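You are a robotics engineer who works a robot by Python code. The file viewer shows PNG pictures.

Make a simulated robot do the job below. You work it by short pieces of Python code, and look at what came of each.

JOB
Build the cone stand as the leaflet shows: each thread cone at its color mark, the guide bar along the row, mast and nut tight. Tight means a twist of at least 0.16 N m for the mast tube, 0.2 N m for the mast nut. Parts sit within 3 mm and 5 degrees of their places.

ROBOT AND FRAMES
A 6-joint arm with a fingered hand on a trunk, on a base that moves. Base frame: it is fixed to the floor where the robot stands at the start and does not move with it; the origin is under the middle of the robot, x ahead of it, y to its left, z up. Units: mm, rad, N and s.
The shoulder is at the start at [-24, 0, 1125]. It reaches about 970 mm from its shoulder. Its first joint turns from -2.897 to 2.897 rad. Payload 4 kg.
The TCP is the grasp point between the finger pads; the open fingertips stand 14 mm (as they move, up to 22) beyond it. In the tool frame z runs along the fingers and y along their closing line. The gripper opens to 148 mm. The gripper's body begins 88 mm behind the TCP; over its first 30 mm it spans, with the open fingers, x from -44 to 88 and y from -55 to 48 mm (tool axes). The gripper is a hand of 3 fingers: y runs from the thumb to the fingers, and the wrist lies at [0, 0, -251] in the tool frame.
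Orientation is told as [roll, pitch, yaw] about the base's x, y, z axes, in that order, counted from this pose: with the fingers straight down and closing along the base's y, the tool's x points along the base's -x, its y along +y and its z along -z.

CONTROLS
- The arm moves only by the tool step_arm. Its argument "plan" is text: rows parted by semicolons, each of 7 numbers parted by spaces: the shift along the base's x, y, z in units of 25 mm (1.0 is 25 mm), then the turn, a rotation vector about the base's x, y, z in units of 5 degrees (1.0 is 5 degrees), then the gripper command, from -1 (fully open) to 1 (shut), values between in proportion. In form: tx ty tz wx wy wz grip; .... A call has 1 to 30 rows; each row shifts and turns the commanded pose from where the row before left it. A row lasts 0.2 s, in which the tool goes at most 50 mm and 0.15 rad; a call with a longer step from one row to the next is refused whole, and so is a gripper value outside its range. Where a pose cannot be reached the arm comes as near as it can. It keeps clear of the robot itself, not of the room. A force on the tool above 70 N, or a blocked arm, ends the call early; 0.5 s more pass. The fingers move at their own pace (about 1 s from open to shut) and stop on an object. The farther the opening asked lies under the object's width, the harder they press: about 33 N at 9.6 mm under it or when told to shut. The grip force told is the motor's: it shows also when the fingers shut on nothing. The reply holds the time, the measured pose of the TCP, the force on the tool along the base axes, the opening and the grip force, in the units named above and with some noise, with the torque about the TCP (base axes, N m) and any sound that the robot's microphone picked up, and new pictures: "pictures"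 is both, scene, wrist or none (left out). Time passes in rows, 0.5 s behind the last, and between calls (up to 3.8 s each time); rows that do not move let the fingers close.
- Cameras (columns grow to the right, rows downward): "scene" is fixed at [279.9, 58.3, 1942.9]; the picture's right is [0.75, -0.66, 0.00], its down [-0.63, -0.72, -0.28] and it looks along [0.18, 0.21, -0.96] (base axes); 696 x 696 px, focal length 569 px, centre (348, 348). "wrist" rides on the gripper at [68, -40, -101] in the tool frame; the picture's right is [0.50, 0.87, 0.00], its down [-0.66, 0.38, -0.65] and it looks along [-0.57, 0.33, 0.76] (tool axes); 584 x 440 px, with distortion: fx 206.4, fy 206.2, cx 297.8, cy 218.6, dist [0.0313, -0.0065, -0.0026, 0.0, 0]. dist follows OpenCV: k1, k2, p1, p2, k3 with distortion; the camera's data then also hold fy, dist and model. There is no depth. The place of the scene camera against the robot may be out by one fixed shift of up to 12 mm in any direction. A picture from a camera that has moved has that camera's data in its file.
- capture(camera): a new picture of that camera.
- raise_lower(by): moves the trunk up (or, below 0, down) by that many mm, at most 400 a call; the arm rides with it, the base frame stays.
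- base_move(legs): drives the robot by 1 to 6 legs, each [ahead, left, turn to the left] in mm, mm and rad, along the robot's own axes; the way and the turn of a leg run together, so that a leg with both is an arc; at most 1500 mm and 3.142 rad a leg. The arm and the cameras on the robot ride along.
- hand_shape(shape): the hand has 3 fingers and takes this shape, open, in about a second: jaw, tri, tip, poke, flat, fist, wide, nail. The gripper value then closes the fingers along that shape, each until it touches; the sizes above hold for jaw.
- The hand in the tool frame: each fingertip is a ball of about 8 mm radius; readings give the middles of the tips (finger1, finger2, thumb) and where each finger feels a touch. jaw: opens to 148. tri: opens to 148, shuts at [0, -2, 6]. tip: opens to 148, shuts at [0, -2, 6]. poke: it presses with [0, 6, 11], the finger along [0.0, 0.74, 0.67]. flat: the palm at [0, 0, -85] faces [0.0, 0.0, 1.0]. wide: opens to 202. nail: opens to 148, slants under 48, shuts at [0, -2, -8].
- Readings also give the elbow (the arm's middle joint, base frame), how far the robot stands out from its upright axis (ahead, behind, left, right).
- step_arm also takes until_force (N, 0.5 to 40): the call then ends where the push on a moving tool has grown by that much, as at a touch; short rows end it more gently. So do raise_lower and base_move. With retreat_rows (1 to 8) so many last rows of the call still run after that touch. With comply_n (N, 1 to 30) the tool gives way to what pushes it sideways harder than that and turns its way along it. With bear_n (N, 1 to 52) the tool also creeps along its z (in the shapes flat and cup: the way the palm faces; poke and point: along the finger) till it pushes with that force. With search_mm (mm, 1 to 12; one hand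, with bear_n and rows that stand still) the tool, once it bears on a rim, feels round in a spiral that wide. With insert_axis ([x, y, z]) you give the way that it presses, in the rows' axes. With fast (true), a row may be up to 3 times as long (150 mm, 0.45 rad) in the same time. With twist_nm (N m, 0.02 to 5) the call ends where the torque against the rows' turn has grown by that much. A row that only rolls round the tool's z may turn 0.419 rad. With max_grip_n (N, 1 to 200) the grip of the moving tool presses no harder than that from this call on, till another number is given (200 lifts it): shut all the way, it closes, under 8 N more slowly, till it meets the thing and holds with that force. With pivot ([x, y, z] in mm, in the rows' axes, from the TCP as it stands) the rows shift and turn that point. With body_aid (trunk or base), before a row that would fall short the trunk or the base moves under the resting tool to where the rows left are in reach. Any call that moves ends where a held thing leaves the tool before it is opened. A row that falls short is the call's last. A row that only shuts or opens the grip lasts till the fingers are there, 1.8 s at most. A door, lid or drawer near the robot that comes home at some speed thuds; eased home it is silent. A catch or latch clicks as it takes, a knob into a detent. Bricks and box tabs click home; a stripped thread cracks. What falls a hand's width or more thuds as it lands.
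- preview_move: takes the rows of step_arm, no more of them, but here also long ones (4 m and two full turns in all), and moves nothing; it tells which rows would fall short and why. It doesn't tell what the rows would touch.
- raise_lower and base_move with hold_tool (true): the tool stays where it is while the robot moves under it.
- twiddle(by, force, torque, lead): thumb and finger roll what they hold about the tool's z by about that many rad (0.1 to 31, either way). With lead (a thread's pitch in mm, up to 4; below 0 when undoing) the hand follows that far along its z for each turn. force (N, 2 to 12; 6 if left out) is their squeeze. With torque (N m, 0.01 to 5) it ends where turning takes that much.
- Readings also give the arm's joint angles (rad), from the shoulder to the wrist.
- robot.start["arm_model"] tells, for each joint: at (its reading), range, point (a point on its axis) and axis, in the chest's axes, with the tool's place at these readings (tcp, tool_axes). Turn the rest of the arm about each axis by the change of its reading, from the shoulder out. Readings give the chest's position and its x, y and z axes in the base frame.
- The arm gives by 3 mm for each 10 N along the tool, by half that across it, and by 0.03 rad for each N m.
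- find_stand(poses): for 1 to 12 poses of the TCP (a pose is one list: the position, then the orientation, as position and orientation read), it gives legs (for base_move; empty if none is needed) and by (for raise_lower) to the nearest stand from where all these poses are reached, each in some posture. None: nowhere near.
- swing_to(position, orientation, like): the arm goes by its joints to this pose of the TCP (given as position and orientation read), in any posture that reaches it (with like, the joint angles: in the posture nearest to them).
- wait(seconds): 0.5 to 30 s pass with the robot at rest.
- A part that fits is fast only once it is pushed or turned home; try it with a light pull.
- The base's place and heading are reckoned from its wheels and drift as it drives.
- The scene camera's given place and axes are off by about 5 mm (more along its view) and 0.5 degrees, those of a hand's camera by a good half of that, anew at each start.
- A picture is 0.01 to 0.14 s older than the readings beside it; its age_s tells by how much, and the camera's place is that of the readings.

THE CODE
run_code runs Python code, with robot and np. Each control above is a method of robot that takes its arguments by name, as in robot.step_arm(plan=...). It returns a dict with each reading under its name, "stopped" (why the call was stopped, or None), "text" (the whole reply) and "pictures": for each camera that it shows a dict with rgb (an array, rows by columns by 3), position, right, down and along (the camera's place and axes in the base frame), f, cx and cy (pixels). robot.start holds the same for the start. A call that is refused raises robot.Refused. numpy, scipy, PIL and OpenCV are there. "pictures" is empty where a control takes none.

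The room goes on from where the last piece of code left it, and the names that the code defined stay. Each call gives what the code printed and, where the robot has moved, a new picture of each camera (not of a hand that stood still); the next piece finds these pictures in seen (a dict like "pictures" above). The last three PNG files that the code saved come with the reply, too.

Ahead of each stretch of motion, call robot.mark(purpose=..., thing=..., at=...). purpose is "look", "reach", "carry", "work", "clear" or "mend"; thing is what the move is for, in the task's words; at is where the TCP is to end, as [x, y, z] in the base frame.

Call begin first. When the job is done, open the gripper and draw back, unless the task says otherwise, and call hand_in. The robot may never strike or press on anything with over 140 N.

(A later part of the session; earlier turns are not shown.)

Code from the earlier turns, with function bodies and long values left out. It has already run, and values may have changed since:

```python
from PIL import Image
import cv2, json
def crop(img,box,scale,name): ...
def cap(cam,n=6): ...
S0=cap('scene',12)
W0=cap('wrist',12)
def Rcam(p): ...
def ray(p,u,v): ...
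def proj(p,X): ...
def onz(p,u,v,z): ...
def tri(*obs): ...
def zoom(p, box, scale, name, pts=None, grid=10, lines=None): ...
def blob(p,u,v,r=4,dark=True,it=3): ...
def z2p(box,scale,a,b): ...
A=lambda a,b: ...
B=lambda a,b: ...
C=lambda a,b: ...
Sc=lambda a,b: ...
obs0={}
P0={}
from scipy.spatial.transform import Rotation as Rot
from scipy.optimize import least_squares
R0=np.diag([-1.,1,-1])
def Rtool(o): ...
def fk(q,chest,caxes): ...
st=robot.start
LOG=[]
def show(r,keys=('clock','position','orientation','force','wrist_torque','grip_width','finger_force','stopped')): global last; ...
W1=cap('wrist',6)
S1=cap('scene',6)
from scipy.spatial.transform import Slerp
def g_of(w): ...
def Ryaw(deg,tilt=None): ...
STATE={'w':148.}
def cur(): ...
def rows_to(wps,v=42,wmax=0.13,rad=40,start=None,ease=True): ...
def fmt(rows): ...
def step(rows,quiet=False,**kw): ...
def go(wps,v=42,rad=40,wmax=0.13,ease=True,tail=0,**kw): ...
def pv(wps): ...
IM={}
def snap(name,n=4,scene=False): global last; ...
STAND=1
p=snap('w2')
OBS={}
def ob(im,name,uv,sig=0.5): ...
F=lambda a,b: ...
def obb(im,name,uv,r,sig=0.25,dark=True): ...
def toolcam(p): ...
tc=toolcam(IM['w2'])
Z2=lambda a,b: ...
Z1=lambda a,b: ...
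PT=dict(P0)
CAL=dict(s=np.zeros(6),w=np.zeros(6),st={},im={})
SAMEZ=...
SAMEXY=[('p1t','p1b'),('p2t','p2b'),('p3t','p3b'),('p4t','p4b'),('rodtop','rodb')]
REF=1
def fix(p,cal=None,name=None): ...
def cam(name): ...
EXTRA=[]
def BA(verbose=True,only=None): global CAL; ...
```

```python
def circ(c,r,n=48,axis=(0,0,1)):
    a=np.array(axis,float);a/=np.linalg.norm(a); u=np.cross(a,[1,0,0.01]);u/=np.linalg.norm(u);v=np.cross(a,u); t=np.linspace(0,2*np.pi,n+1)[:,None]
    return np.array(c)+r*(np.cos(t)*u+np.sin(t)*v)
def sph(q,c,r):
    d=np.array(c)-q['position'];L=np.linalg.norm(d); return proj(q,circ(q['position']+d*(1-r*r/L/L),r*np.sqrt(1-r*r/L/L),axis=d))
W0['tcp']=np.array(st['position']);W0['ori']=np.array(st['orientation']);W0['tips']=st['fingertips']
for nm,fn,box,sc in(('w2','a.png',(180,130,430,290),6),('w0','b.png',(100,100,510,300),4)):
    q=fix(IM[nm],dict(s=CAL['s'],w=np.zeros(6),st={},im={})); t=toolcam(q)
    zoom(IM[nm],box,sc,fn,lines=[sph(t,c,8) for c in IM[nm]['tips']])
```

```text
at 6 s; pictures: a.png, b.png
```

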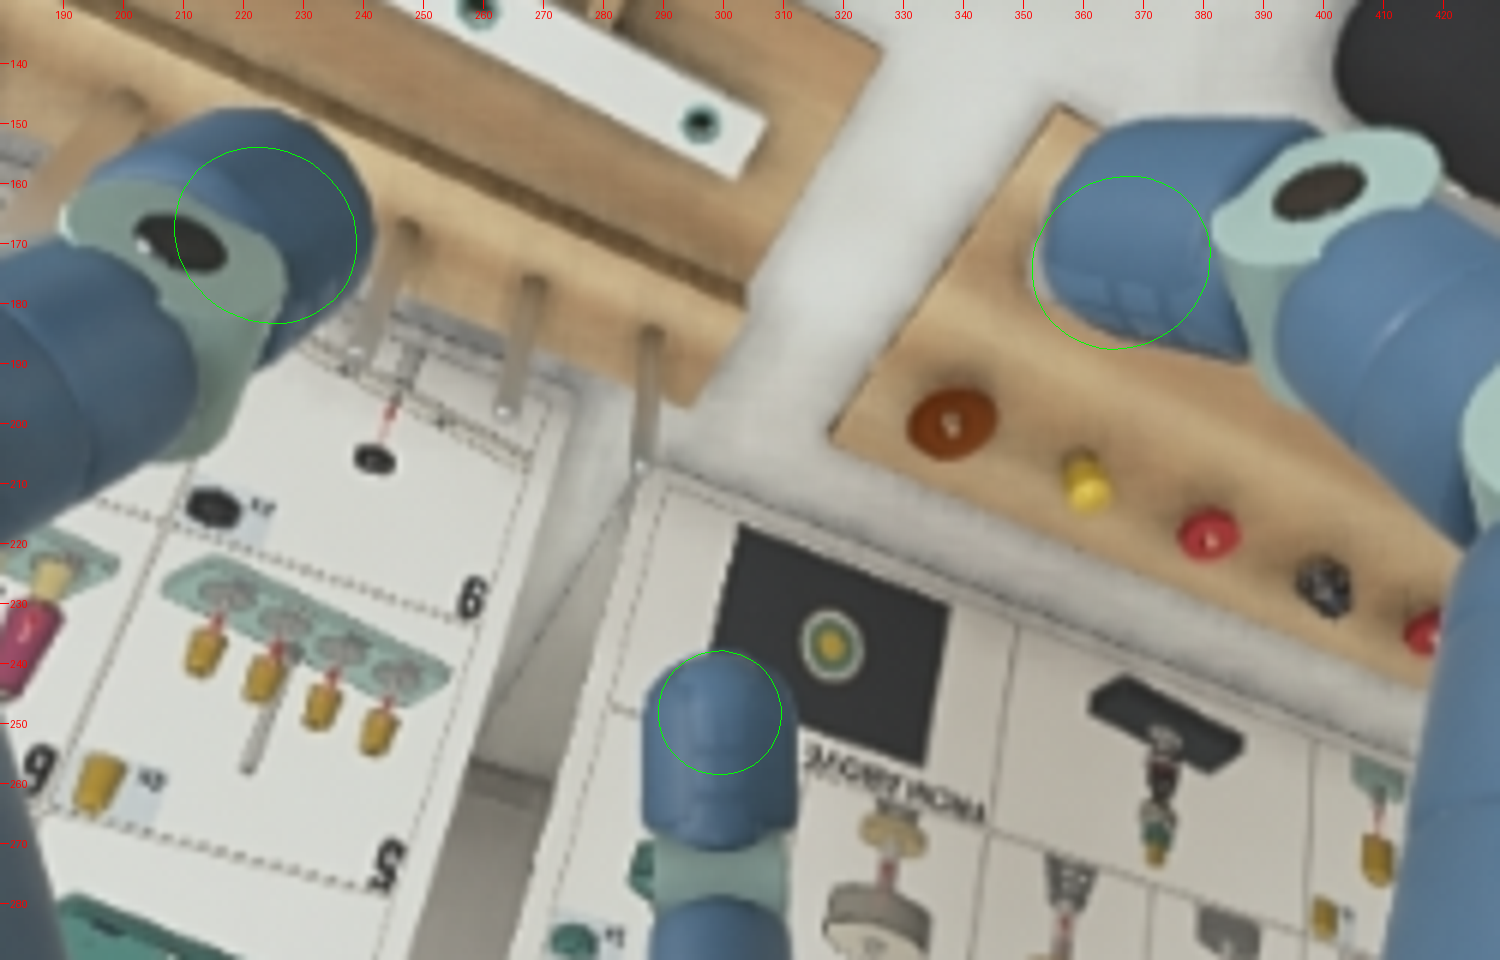

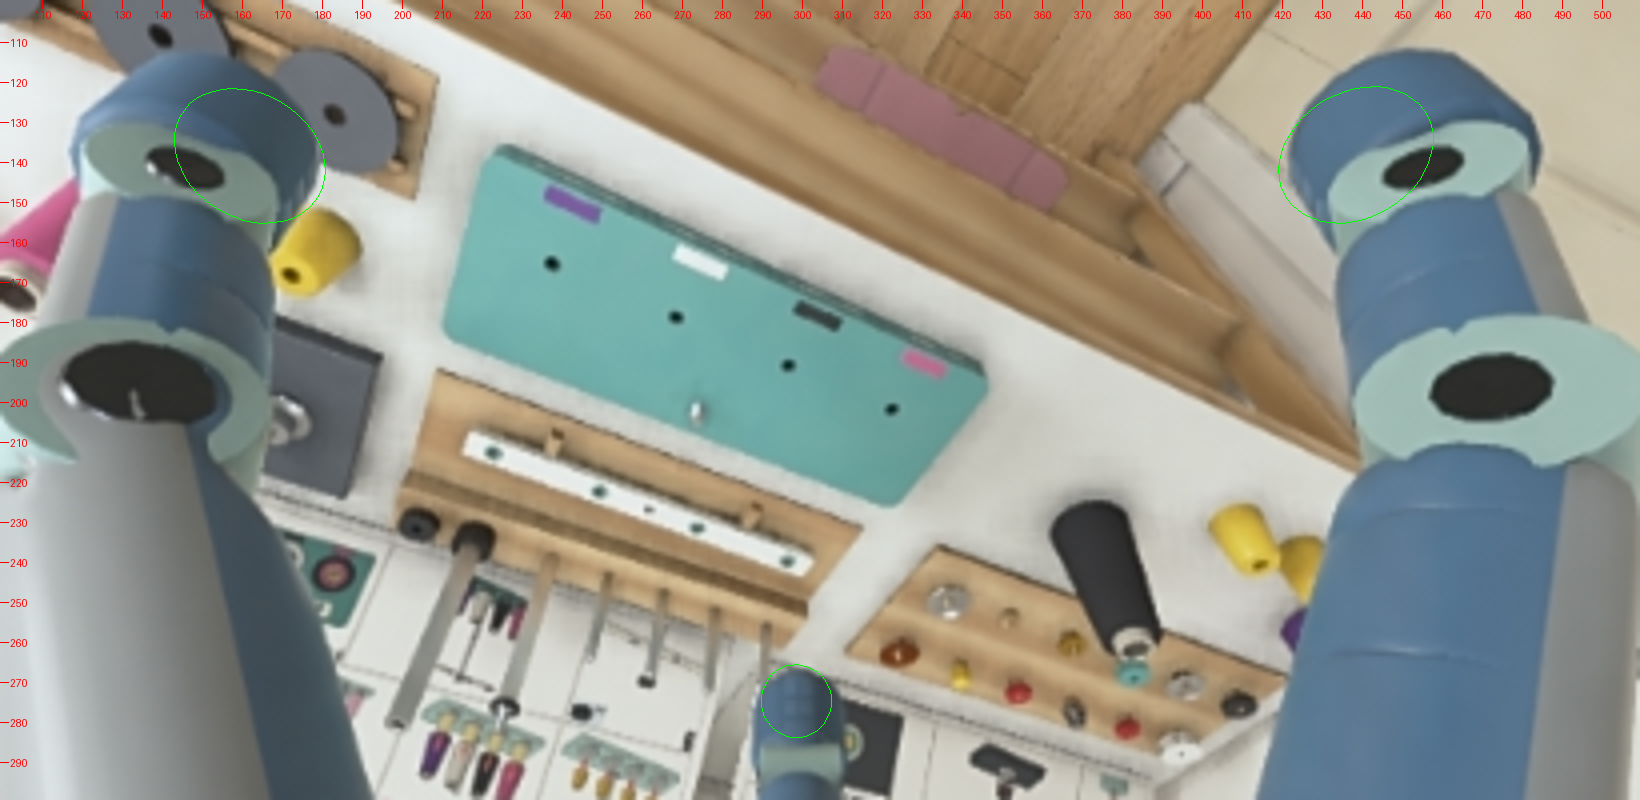

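```python
r=go([((680,236,1080),0,50),((699.6,212,1062),0,44)],rad=20)
rr=robot.capture(camera='wrist'); print(rr.keys(), rr['text'])
p=snap('w3'); print(p['tcp'],p['tips'],p['position'])
zoom(p,(0,0,584,440),2.5,'a.png',grid=20,pts=[proj(cam('w3'),PT[n]) for n in ('tubetop','rodtop','nut','p1t','p2t','p3t','p4t','e1','e2','e3','e4','bc')])
zoom(p,(220,60,420,260),7,'b.png')
```

```text
{'clock': 8.1, 'position': [700.1, 210.6, 1060.4], 'orientation': [0.002, 0.001, 0.002], 'force': [0.0, -0.1, -0.3], 'wrist_torque': [0.03, 0.0, 0.02], 'grip_width': 42.3, 'finger_force': 0.1, 'stopped': None}
  extra: {"joints allow a turn about the tool's z of": [4.712, -1.222]}
dict_keys(['stopped', 'text', 'taken', 'pictures']) taken
[ 700.1  210.6 1060.4] [[25.7, 14.8, 5.9], [-25.7, 15.1, 6.1], [-0.1, -29.9, 5.8]] [ 630.7  169.8 1162.5]
at 8 s; pictures: scene, wrist, a.png, b.png
```

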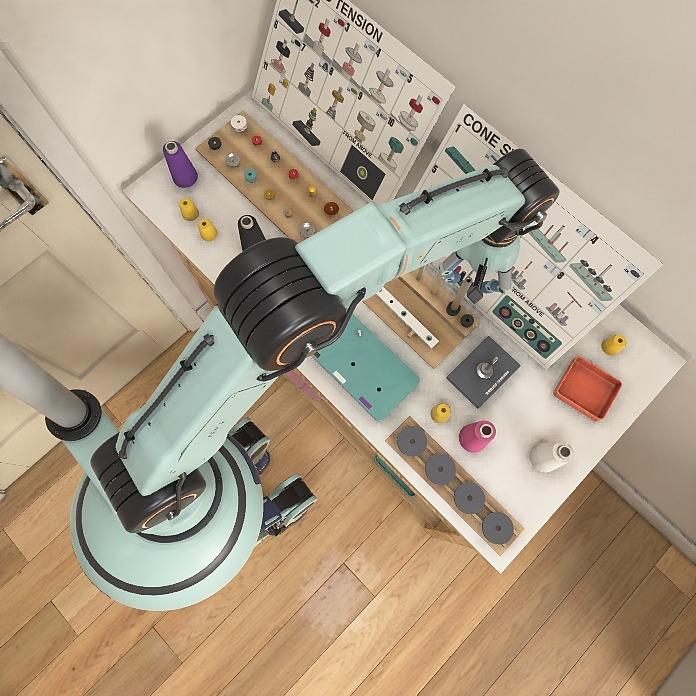

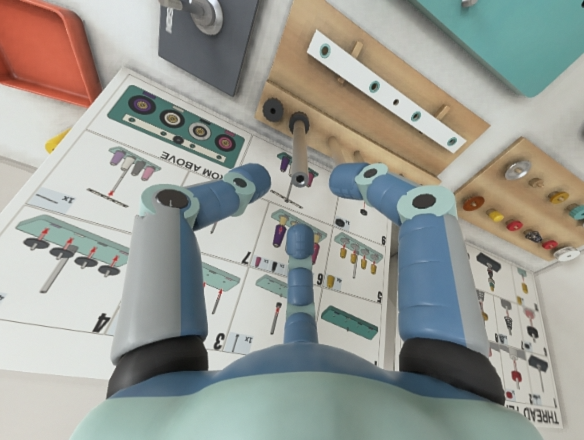

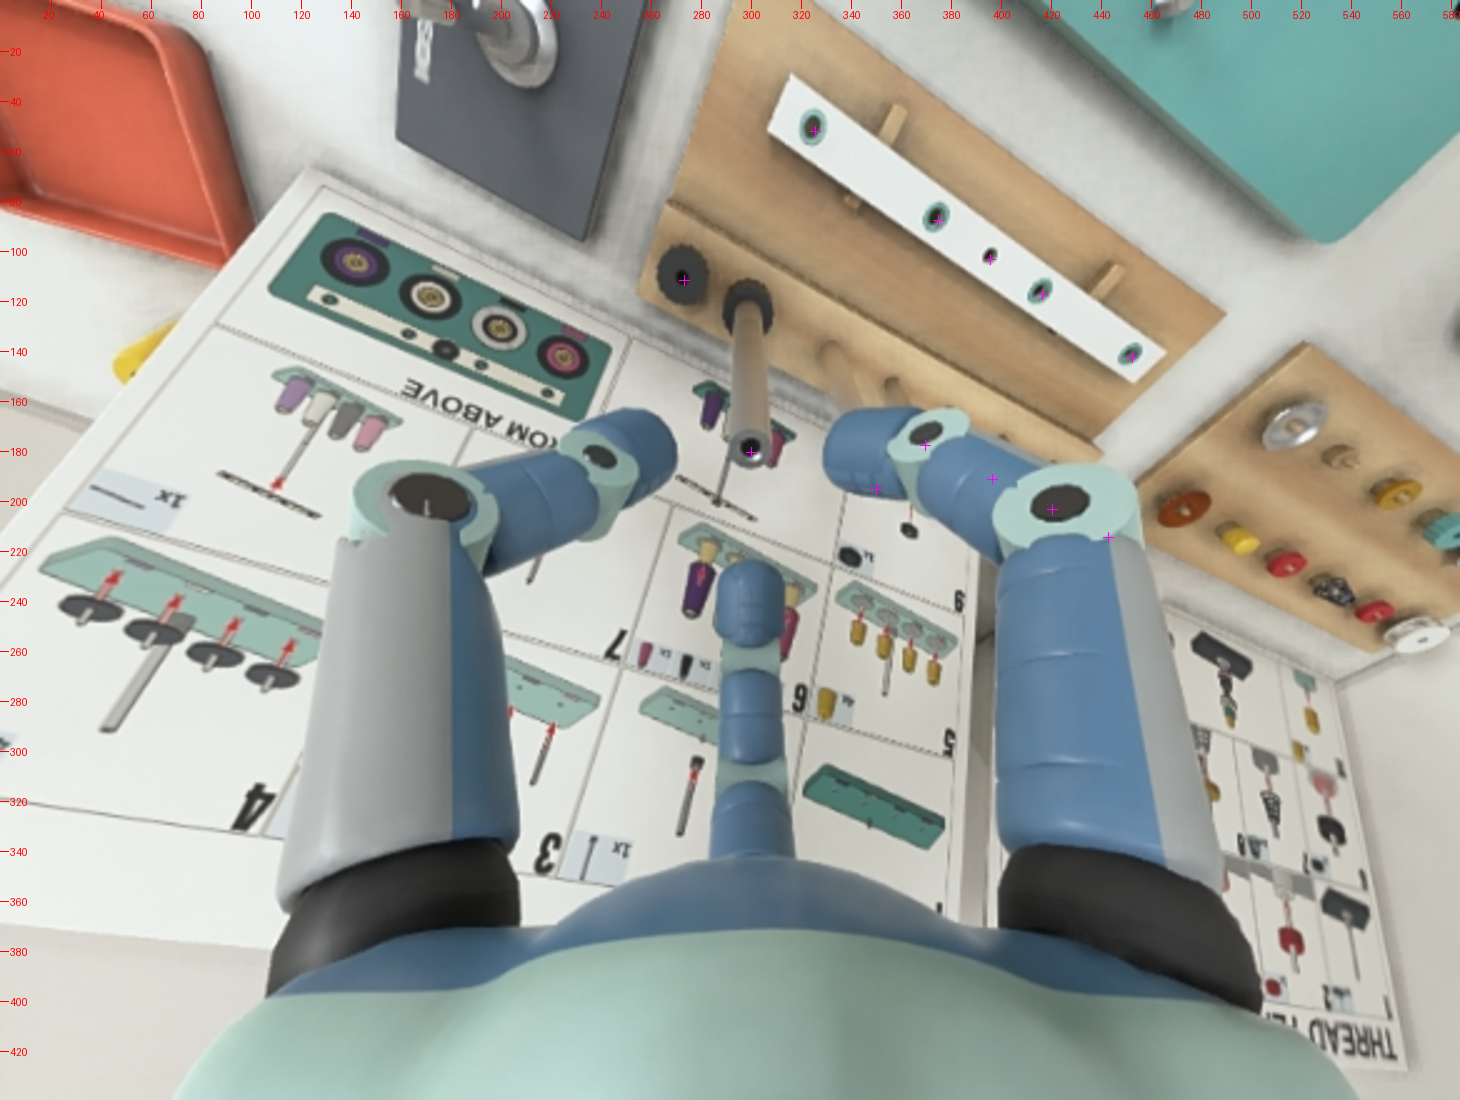

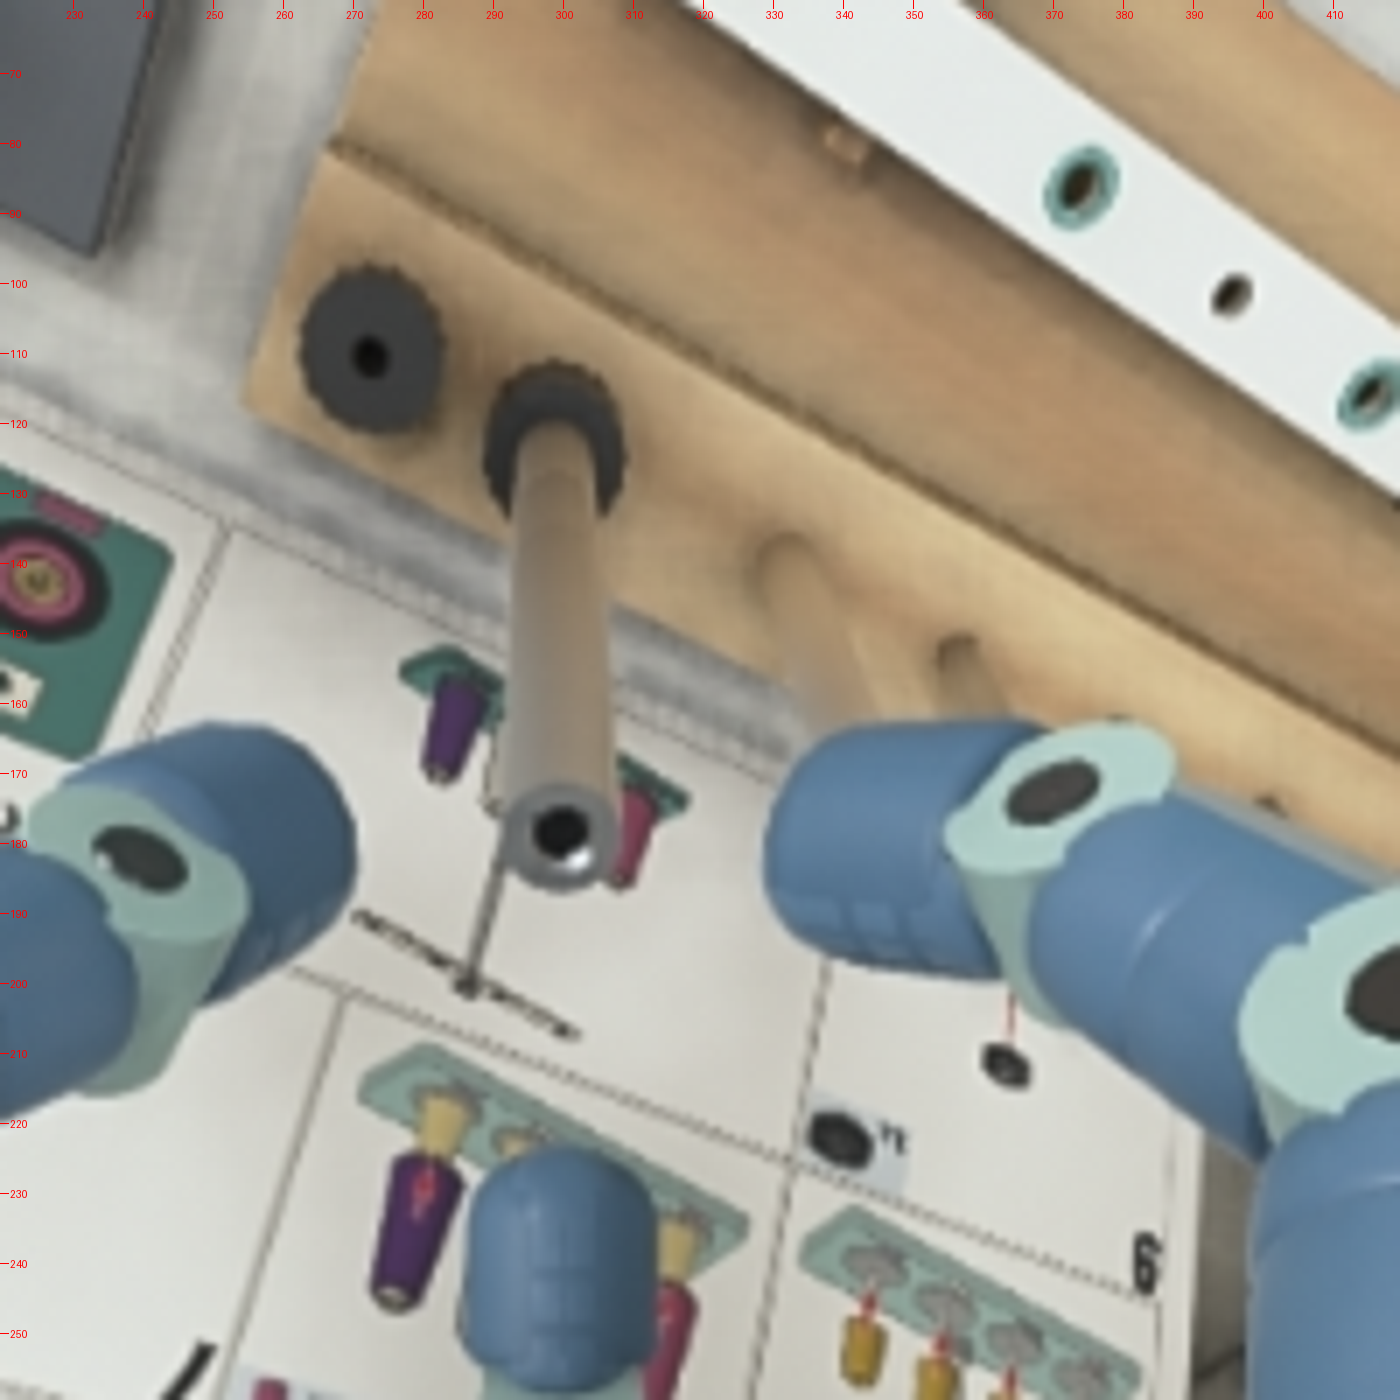

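```python
Z=lambda a,b:z2p((220,60),7,a,b)
ob('w3','tubetop',Z(559,836),.3); ob('w3','nut',Z(370,357),.4); ob('w3','tr1',F(1227,314),.6); ob('w3','rodb',Z(789,570),1.2); ob('w3','p4b',Z(958,657),1)
def ringc(im,name,r,sig=0.3,r0=None):
    # centre of a teal ring / dark spot on a light ground, from a thresholded outline
    p=IM[im]; u,v=proj(cam(im),PT[name]); g=p['rgb'].astype(float).mean(2)
    for _ in range(3):
        R=int(r)+2; x0,y0=int(round(u)),int(round(v)); ys,xs=np.mgrid[y0-R:y0+R+1,x0-R:x0+R+1]; P=g[y0-R:y0+R+1,x0-R:x0+R+1]; d=np.hypot(xs-u,ys-v)
        bg=np.median(P[(d>r-.7)&(d<r+.7)]); w=np.clip((bg-P-12)/45,0,1)*(d<=r); u,v=(w*xs).sum()/w.sum(),(w*ys).sum()/w.sum()
    ob(im,name,(u,v),sig); return np.array([u,v])
for n,r_ in(('e4',8.5),('e3',7.5),('e2',6.5),('e1',6),('bc',5)): print(ringc('w3',n,r_))
for n,r_ in(('e4',6.5),('e3',5.5),('e2',5),('e1',4.5),('bc',3.5)): print(ringc('w2',n,r_))
ob('w3','leafR',F(305,167),.7); ob('w2','leafR',F(48,226),.8); ob('s','leafR',z2p((370,310),4,705,237),.7)
ob('s','leafT',z2p((385,90),4,1113,697),.6); ob('w0','leafT',F(147,861),.7)
ob('s','leafTL',z2p((385,90),4,315,56),.6); ob('w2','leafTL',F(571,887),.7)
BA(only=('tubetop','rodtop','rodb','nut','stud','h1','h2','h3','h4','leafR','leafT','leafTL','y4','p4t','bc'))
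def rect(q,O,U,V,w,h):
    a,b=np.meshgrid(np.arange(w)/w,np.arange(h)/h); X=O+a.reshape(-1,1)*U+b.reshape(-1,1)*V
    uv=proj(q,X).astype(np.float32); return cv2.remap(q['rgb'],uv[:,0].reshape(h,w),uv[:,1].reshape(h,w),cv2.INTER_CUBIC)
for nm,fn in(('w3','a.png'),('w2','b.png')):
    Image.fromarray(rect(cam(nm),PT['leafTL'],PT['leafT']-PT['leafTL'],PT['leafR']-PT['leafT'],1600,1150)).save(fn)
```

```text
[324.7  50.6]
[374.   86.4]
[415.6 116.1]
[451.6 141.2]
[395.5 101.8]
[167.   81.7]
[216.5 108.2]
[259.2 130.8]
[296.4 150.3]
[238.4 119.9]
cost 27.5 n 345 scene [  4.3   2.3 -11.9   3.    6.3   1.9] wrist [ 0.   0.2 -0.8  3.7 -3.9  2. ] +- [2.4 2.4 2.5 2.8 1.7 1.5] stands {0: array([ 1.4,  7.1,  0.4, -0.1,  0. ,  1.5])}
  bc [621.5 304.5 871. ] [2.7 2.5 2.7]
  h1 [471.3 398.9 870.6] [2.7 2.5 2.6]
  h2 [475.2 329.  870.6] [2.7 2.5 2.6]
  h3 [479.  259.1 870.6] [2.6 2.5 2.6]
  h4 [482.8 189.2 870.6] [2.6 2.5 2.6]
  leafR [756.5   4.1 857.1] [2.9 2.9 3.5]
  leafT [ 905.6   13.3 1115.6] [3.1 2.7 3.1]
  leafTL [ 881.2  432.6 1115. ] [3.2 2.7 3. ]
  nut [702.4 175.3 884.1] [2.6 2.5 2.8]
  p4t [694.7 304.3 942.5] [2.8 2.6 2.9]
  rodb [698.2 262.4 872.7] [2.7 2.6 2.9]
  rodtop [ 698.   262.3 1006.3] [2.8 2.6 2.9]
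  stud [528.7 296.6 883.9] [2.7 2.6 3.6]
  tubetop [ 700.2  211.2 1020.7] [2.5 2.5 2.6]
  y4 [890.  -48.4 891.8] [3.2 2.9 3. ]
  big w0 e1 [ 0.3 -0.8]
at 8 s; pictures: a.png, b.png
```

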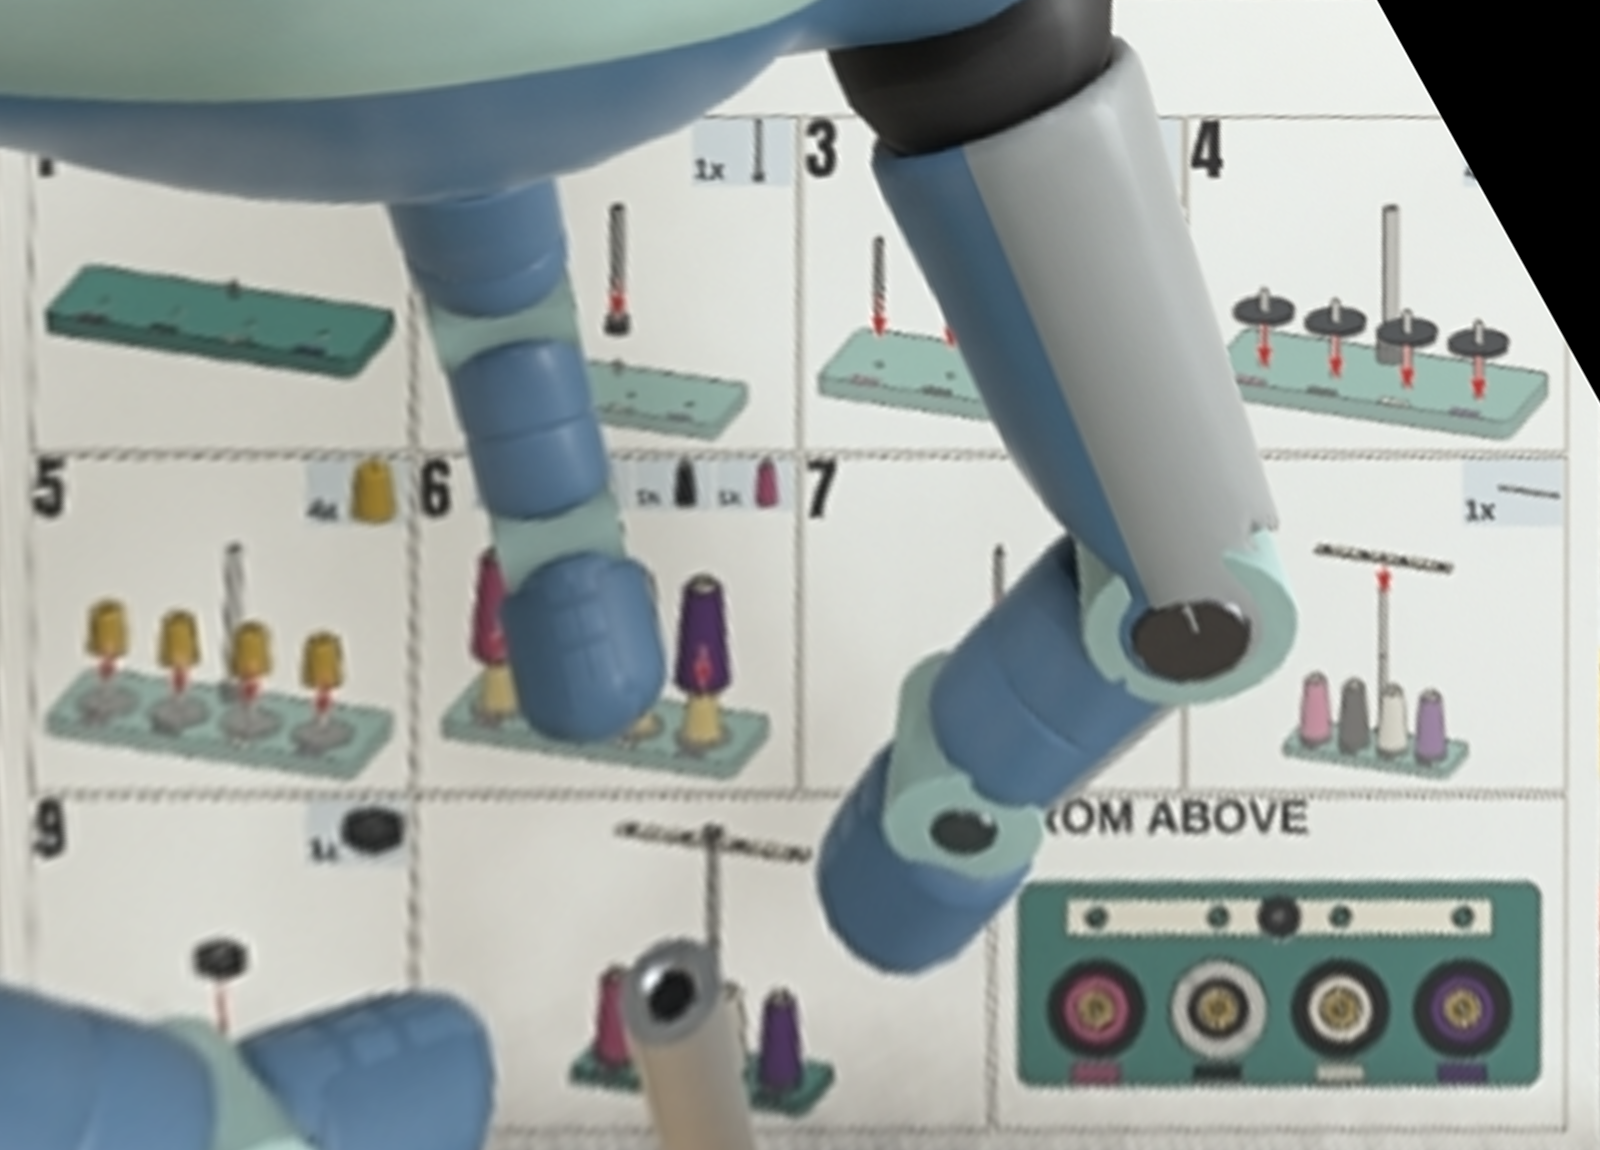

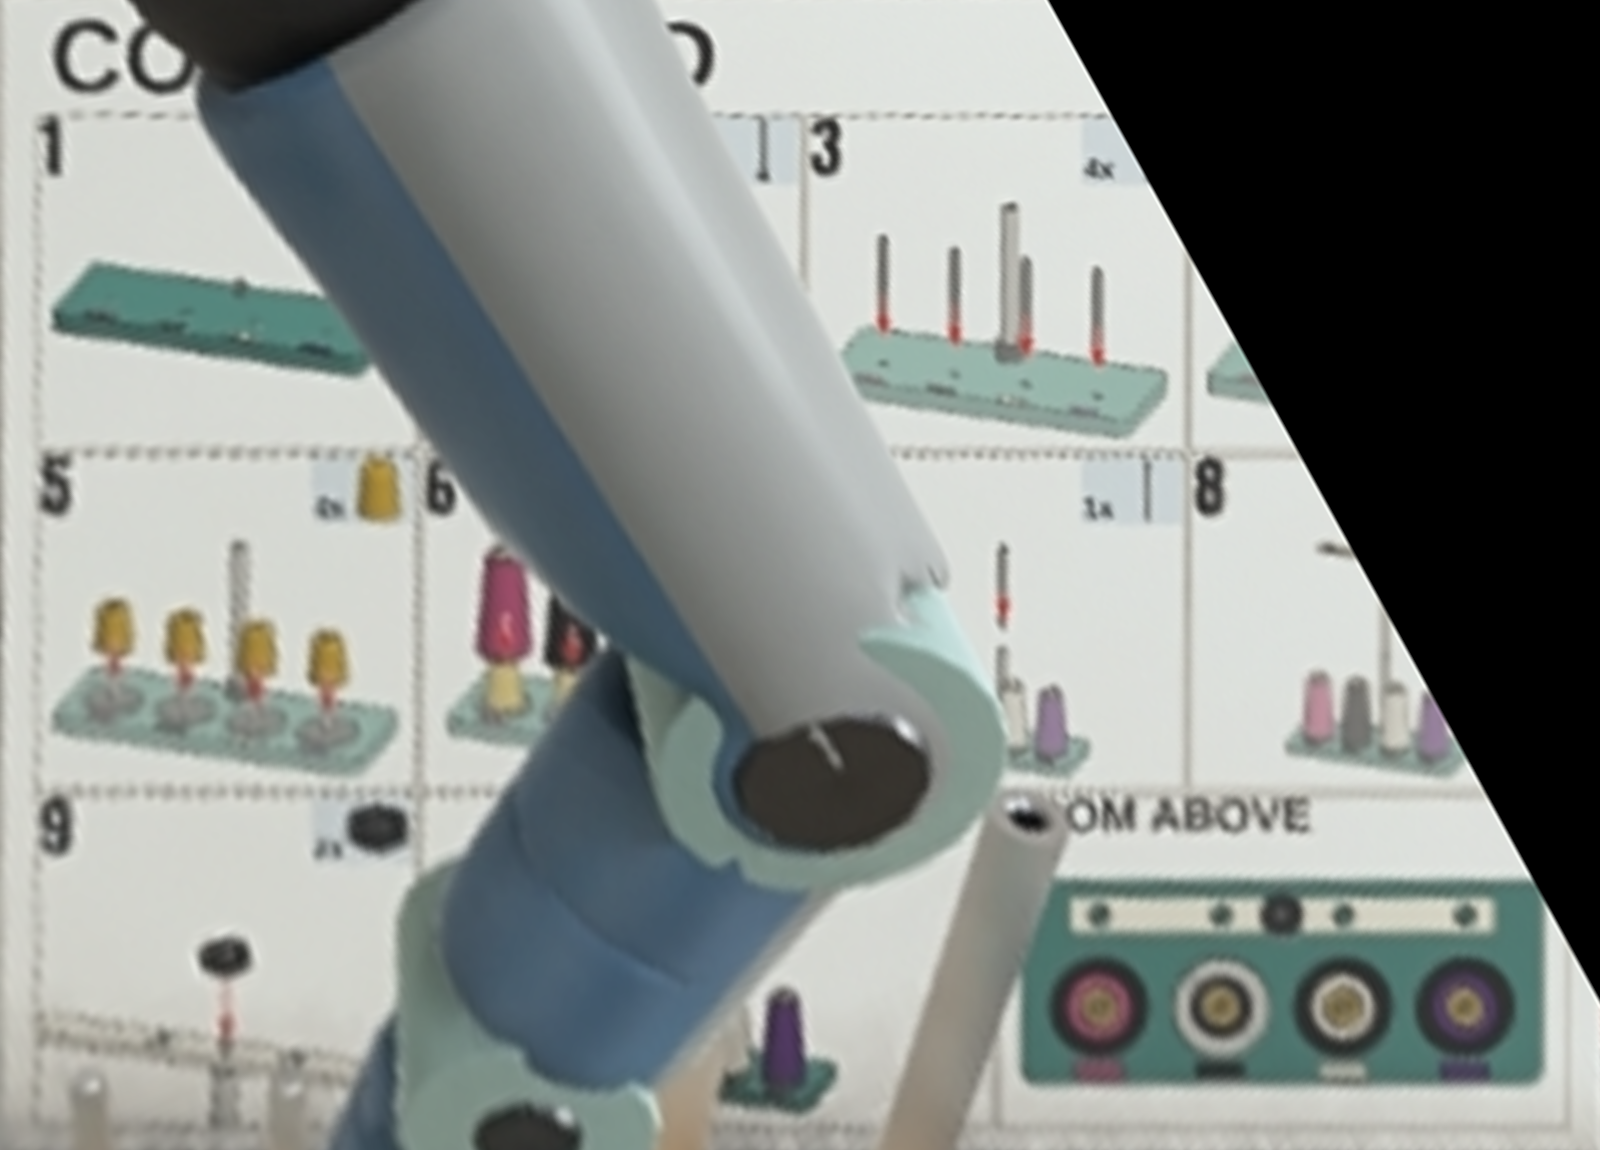

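```python
MS=[]
def mount_sample(r):
    p=r['pictures']['wrist']; Rt=Rtool(r['orientation']); MS.append((Rt.T@(p['position']-np.array(r['position'])),Rt.T@Rcam(p).T))
def mount():
    U,_,Vt=np.linalg.svd(np.mean([m[1] for m in MS],0)); return np.mean([m[0] for m in MS],0),U@Vt
mount_sample(robot.start)
def tool_from(p):
    mp,mR=mount(); Rt=Rcam(p).T@mR.T; U,_,Vt=np.linalg.svd(Rt); Rt=U@Vt
    return np.array(p['position'])-Rt@mp,Rot.from_matrix(Rt@R0)
def cur():
    return tool_from(robot.capture(camera='wrist')['pictures']['wrist'])
_snap=snap
def snap(name,n=4):
    p=_snap(name,n); X,R=tool_from(p); p['tcp']=X; p['ori']=R.as_euler('xyz'); print(name,'tcp',np.round(X,2).tolist(),np.round(p['ori'],4).tolist()); return p
def step(rows,quiet=False,**kw):
    kw.setdefault('pictures','wrist')
    r=robot.step_arm(plan=fmt(rows),**kw); STATE['w']=(1-rows[-1][6])*74
    if 'wrist' in r['pictures']: mount_sample(r)
    return show(r)
def grip(w,n=1,**kw): return step([[0]*6+[g_of(w)]]*n,**kw)
_show=show
def show(r):
    global last; last=r; LOG.append(r.get('text'))
    print('t',r.get('clock'),'pos',r.get('position'),'ori',r.get('orientation'),'F',r.get('force'),'T',r.get('wrist_torque'),'w',r.get('grip_width'),'ff',r.get('finger_force'),'stopped:',r.get('stopped'))
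    ex={k:v for k,v in r.items() if k not in robot.start and not k.startswith('joints allow')}
    if ex: print('  extra:',ex)
    return r
print(cur()[0],cur()[0],cur()[0])
r=go([((700.2,211.2,995),0,36)],v=30)
p=snap('w4')
print(np.round([m[0] for m in MS],2).tolist())
zoom(p,(220,100,380,280),7,'a.png',lines=[proj(cam('w4'),circ(PT['tubetop'],6.5)),proj(cam('w4'),circ([*PT['tubetop'][:2],886],13))])
```

```text
[ 699.9  210.8 1060.2] [ 699.9  210.8 1060.2] [ 699.9  210.8 1060.2]
t 9.3 pos [701.2, 210.5, 997.4] ori [-0.002, 0.003, -0.007] F [-0.6, -0.8, 0.0] T [0.01, -0.01, 0.01] w 36.2 ff 0.0 stopped: None
w4 tcp [700.85, 211.36, 996.55] [-0.0015, 0.0028, -0.007]
[[69.4, -41.0, -102.17], [70.13, -39.39, -100.41]]
at 9 s; pictures: scene, wrist, a.png
```

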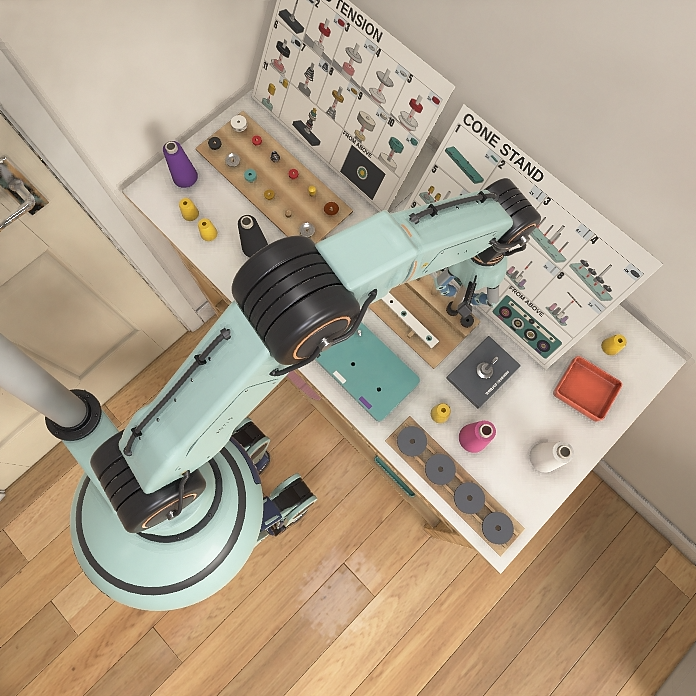

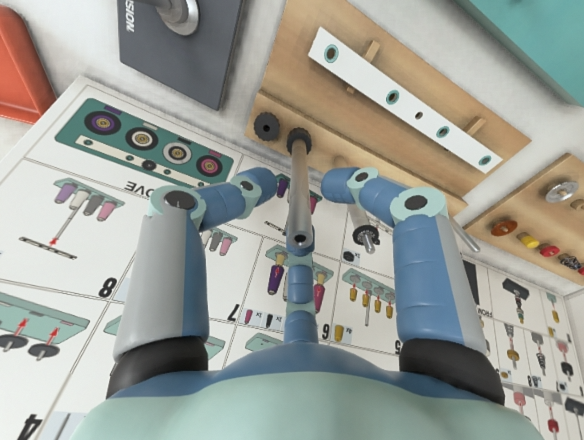

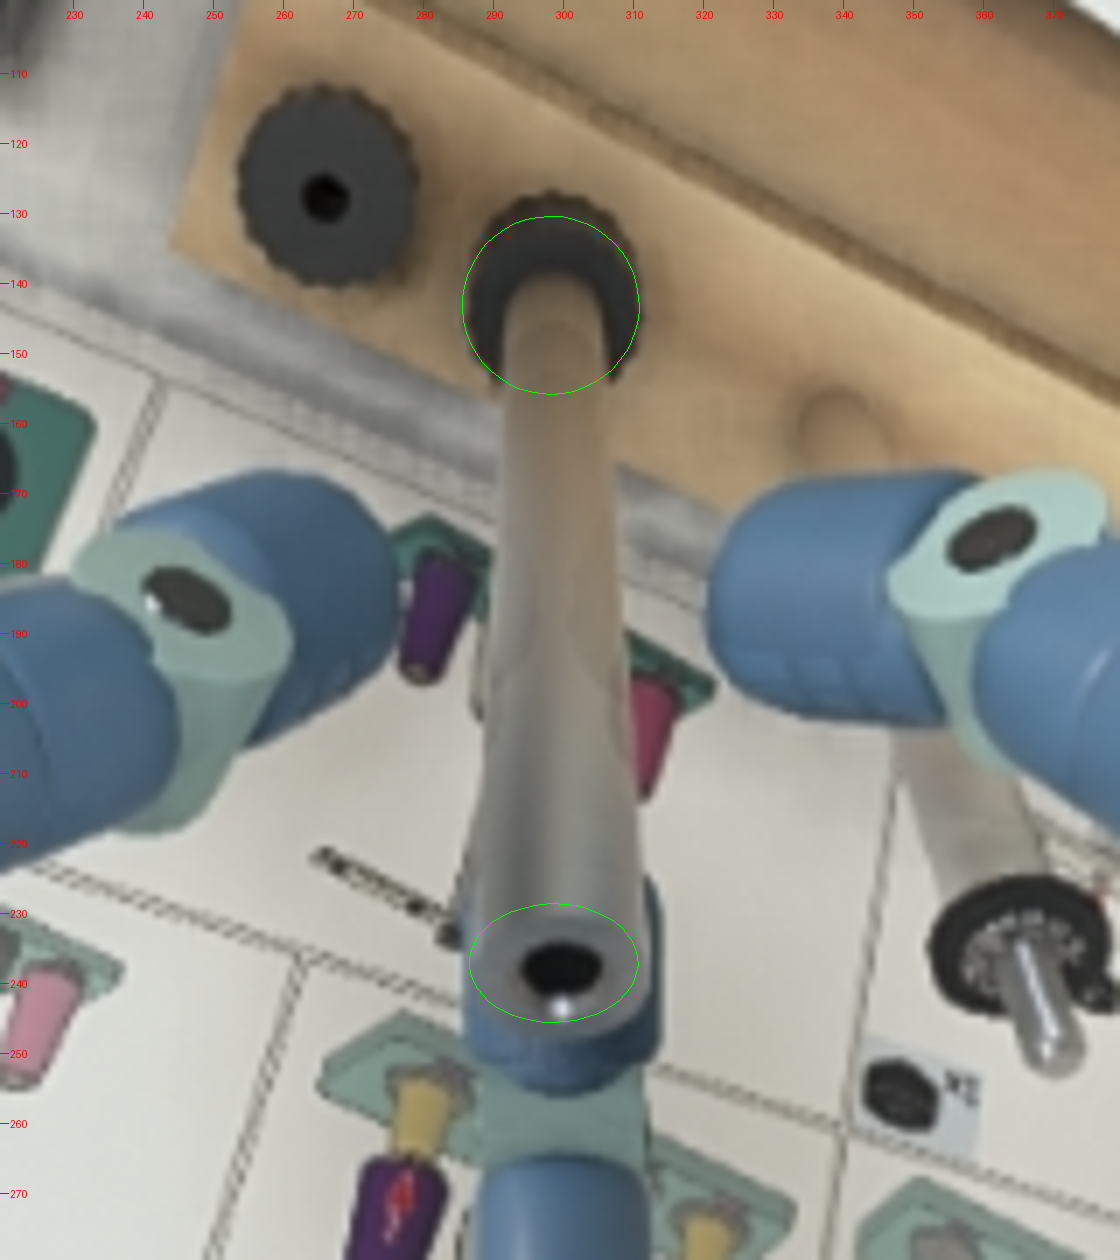

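```python
print(last['text']); pp=last['pictures']['wrist']; print(pp['position'].tolist(),Rcam(pp).tolist(),pp['age_s'])
print(IM['w4']['position'].tolist(),np.round(Rcam(IM['w4']),4).tolist())
for k in ('w0','w1','w2','w3','w4'):
    q=IM[k]; print(k,np.round(q['position'],2).tolist(),np.round(Rcam(q),4).tolist())
print(np.round([m[1].T for m in MS],4).tolist())
print(robot.preview_move(plan='0 0 0 0 0 0 0.5'))
```

```text
clock: 9.3
position: [701.2, 210.5, 997.4]
orientation: [-0.002, 0.003, -0.007]
force: [-0.6, -0.8, 0.0]
wrist_torque: [0.01, -0.01, 0.01]
grip_width: 36.2
finger_force: 0.0
shape: tip
fingertips: [[20.8, 12.2, 4.0], [-20.9, 11.8, 4.7], [-0.2, -26.8, 5.7]]
joint angles: [0.126, 0.567, 0.0, 1.401, 0.019, 1.044, -1.695]
elbow: [387.0, 250.7, 1387.4]
joints allow a turn about the tool's z of: [4.712, -1.222]
trunk travel left (down, up): [-275.0, 42.0]
robot x, y, heading: [144.6, 279.7, 0.002]
stands out: [620.0, 278.0, 333.0, 260.0]
chest position: [87.6, 279.7, 1128.6]
chest axes: [[0.9912, 0.0018, -0.1323], [-0.0018, 1.0, 0.0], [0.1323, 0.0003, 0.9912]]
[631.1, 171.8, 1098.1] [[-0.4938, 0.8695, 0.0019], [0.6604, 0.3737, 0.6513], [0.5656, 0.3229, -0.7589]] 0.09
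[631.1, 171.8, 1098.1] [[-0.4939, 0.8695, 0.0019], [0.6604, 0.3737, 0.6513], [0.5656, 0.3229, -0.7588]]
w0 [243.3, 193.5, 1276.2] [[-0.4999, 0.8661, 0.001], [0.6555, 0.3776, 0.654], [0.5662, 0.3276, -0.7564]]
w1 [384.8, 474.0, 1277.4] [[-0.5016, 0.8651, -0.0008], [0.6544, 0.3801, 0.6536], [0.5657, 0.3273, -0.7568]]
w2 [490.0, 339.3, 1227.8] [[-0.5011, 0.8654, 0.0017], [0.6556, 0.3783, 0.6535], [0.5648, 0.3286, -0.757]]
w3 [630.7, 169.8, 1162.5] [[-0.5016, 0.8651, 0.0014], [0.6563, 0.3795, 0.6521], [0.5636, 0.328, -0.7581]]
w4 [631.1, 171.8, 1098.1] [[-0.4939, 0.8695, 0.0019], [0.6604, 0.3737, 0.6513], [0.5656, 0.3229, -0.7588]]
[[[0.4999, 0.8661, -0.0015], [-0.6562, 0.3776, -0.6533], [-0.5654, 0.3276, 0.757]], [[0.4999, 0.866, -0.0021], [-0.6558, 0.377, -0.654], [-0.5656, 0.3284, 0.7566]]]
{'stopped': None, 'text': 'every row is in reach\nfingertips at the last pose, as now bent (base frame): [[680.0, 224.0, 991.0], [722.0, 223.0, 991.0], [701.0, 186.0, 990.0]]', 'every row is in reach': '', 'fingertips at the last pose, as now bent (base frame)': [[680.0, 224.0, 991.0], [722.0, 223.0, 991.0], [701.0, 186.0, 990.0]], 'pictures': {}}
at 9 s; pictures: scene, wrist
```

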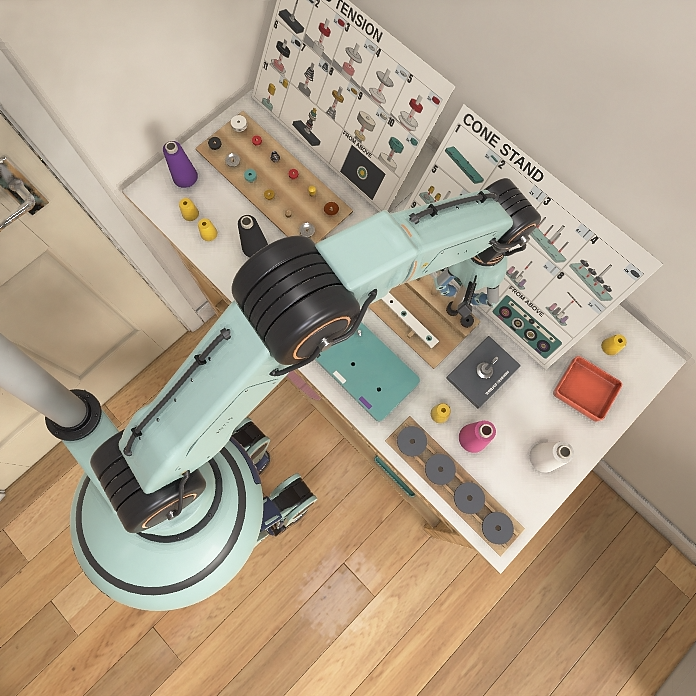

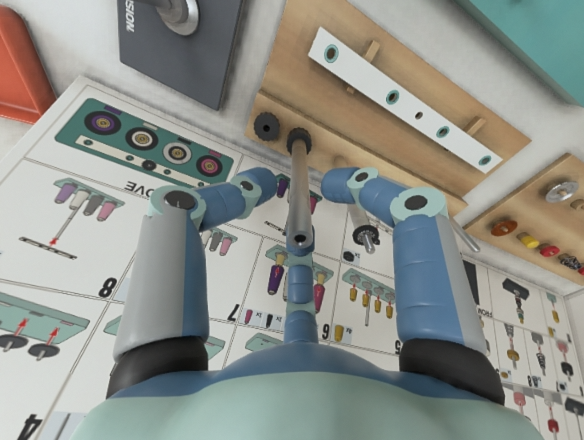

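```python
for k in ('w0','w1','w2','w3','w4'):
    g=IM[k]['rgb'].astype(float)
    col=g[360:385,295:305].mean(1); d=np.abs(np.diff(col[:,1])); i=d.argmax(); print(k,360+(np.arange(len(d))*d**2).sum()/(d**2).sum())
Z=lambda a,b:z2p((220,100),7,a,b)
ob('w4','tubetop',Z(560,971),.4); ob('w4','nut',Z(325,198),.4)
for n,r_ in(('e4',10),('e3',9),('e2',8),('e1',7),('bc',6)): print(ringc('w4',n,r_))
ob('w4','rodtop',Z(1055,1050),1.)
BA(only=('tubetop','rodtop','rodb','nut','stud','h1','h2','h3','h4','p4t','bc'))
print({k:np.round(v,1).tolist() for k,v in CAL['im'].items()})
zoom(IM['w4'],(310,150,500,280),8,'a.png')
```

```text
w0 370.9191479828999
w1 370.9293737478188
w2 370.90466100274256
w3 370.8864107794902
w4 370.8808177835835
[330.8  53.3]
[392.2  96.9]
[442.4 131.6]
[484.6 160.1]
[418.5 115.1]
cost 30.3 n 367 scene [  4.4   2.2 -12.6   3.8   6.3   1.1] wrist [-0.1  0.2 -0.7  2.4 -3.4  1.6] +- [2.4 2.4 2.5 2.4 1.5 1.5] stands {0: array([ 1.6,  7.1,  0.3, -0.1,  0. ,  1.8])}
  bc [622.  304.9 871.6] [2.6 2.5 2.6]
  h1 [471.9 399.1 870.9] [2.6 2.5 2.6]
  h2 [475.8 329.3 870.9] [2.6 2.5 2.6]
  h3 [479.6 259.5 870.9] [2.6 2.5 2.6]
  h4 [483.4 189.6 870.9] [2.6 2.5 2.6]
  nut [702.9 175.9 884.7] [2.6 2.5 2.7]
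  p4t [695.  304.8 943.1] [2.7 2.6 2.8]
  rodb [698.2 263.3 873.5] [2.6 2.5 2.8]
  rodtop [ 697.8  263.4 1008.3] [2.6 2.5 2.6]
  stud [529.2 297.  884.3] [2.6 2.6 3.6]
  tubetop [ 700.4  211.6 1021. ] [2.5 2.5 2.5]
  big w0 e1 [ 0.3 -0.9]
{'w0': [0.0, 0.0, 0.1, -0.0, -0.1, 0.0], 'w1': [-0.0, 0.1, -0.0, 0.2, 0.1, 0.1], 'w2': [-0.1, -0.2, -0.0, -0.9, 0.1, 0.1], 'w3': [0.1, 0.4, 0.0, 1.0, -0.3, -0.1], 'w4': [-0.1, -0.2, -0.0, -0.3, 0.3, -0.1]}
at 9 s; pictures: a.png
```

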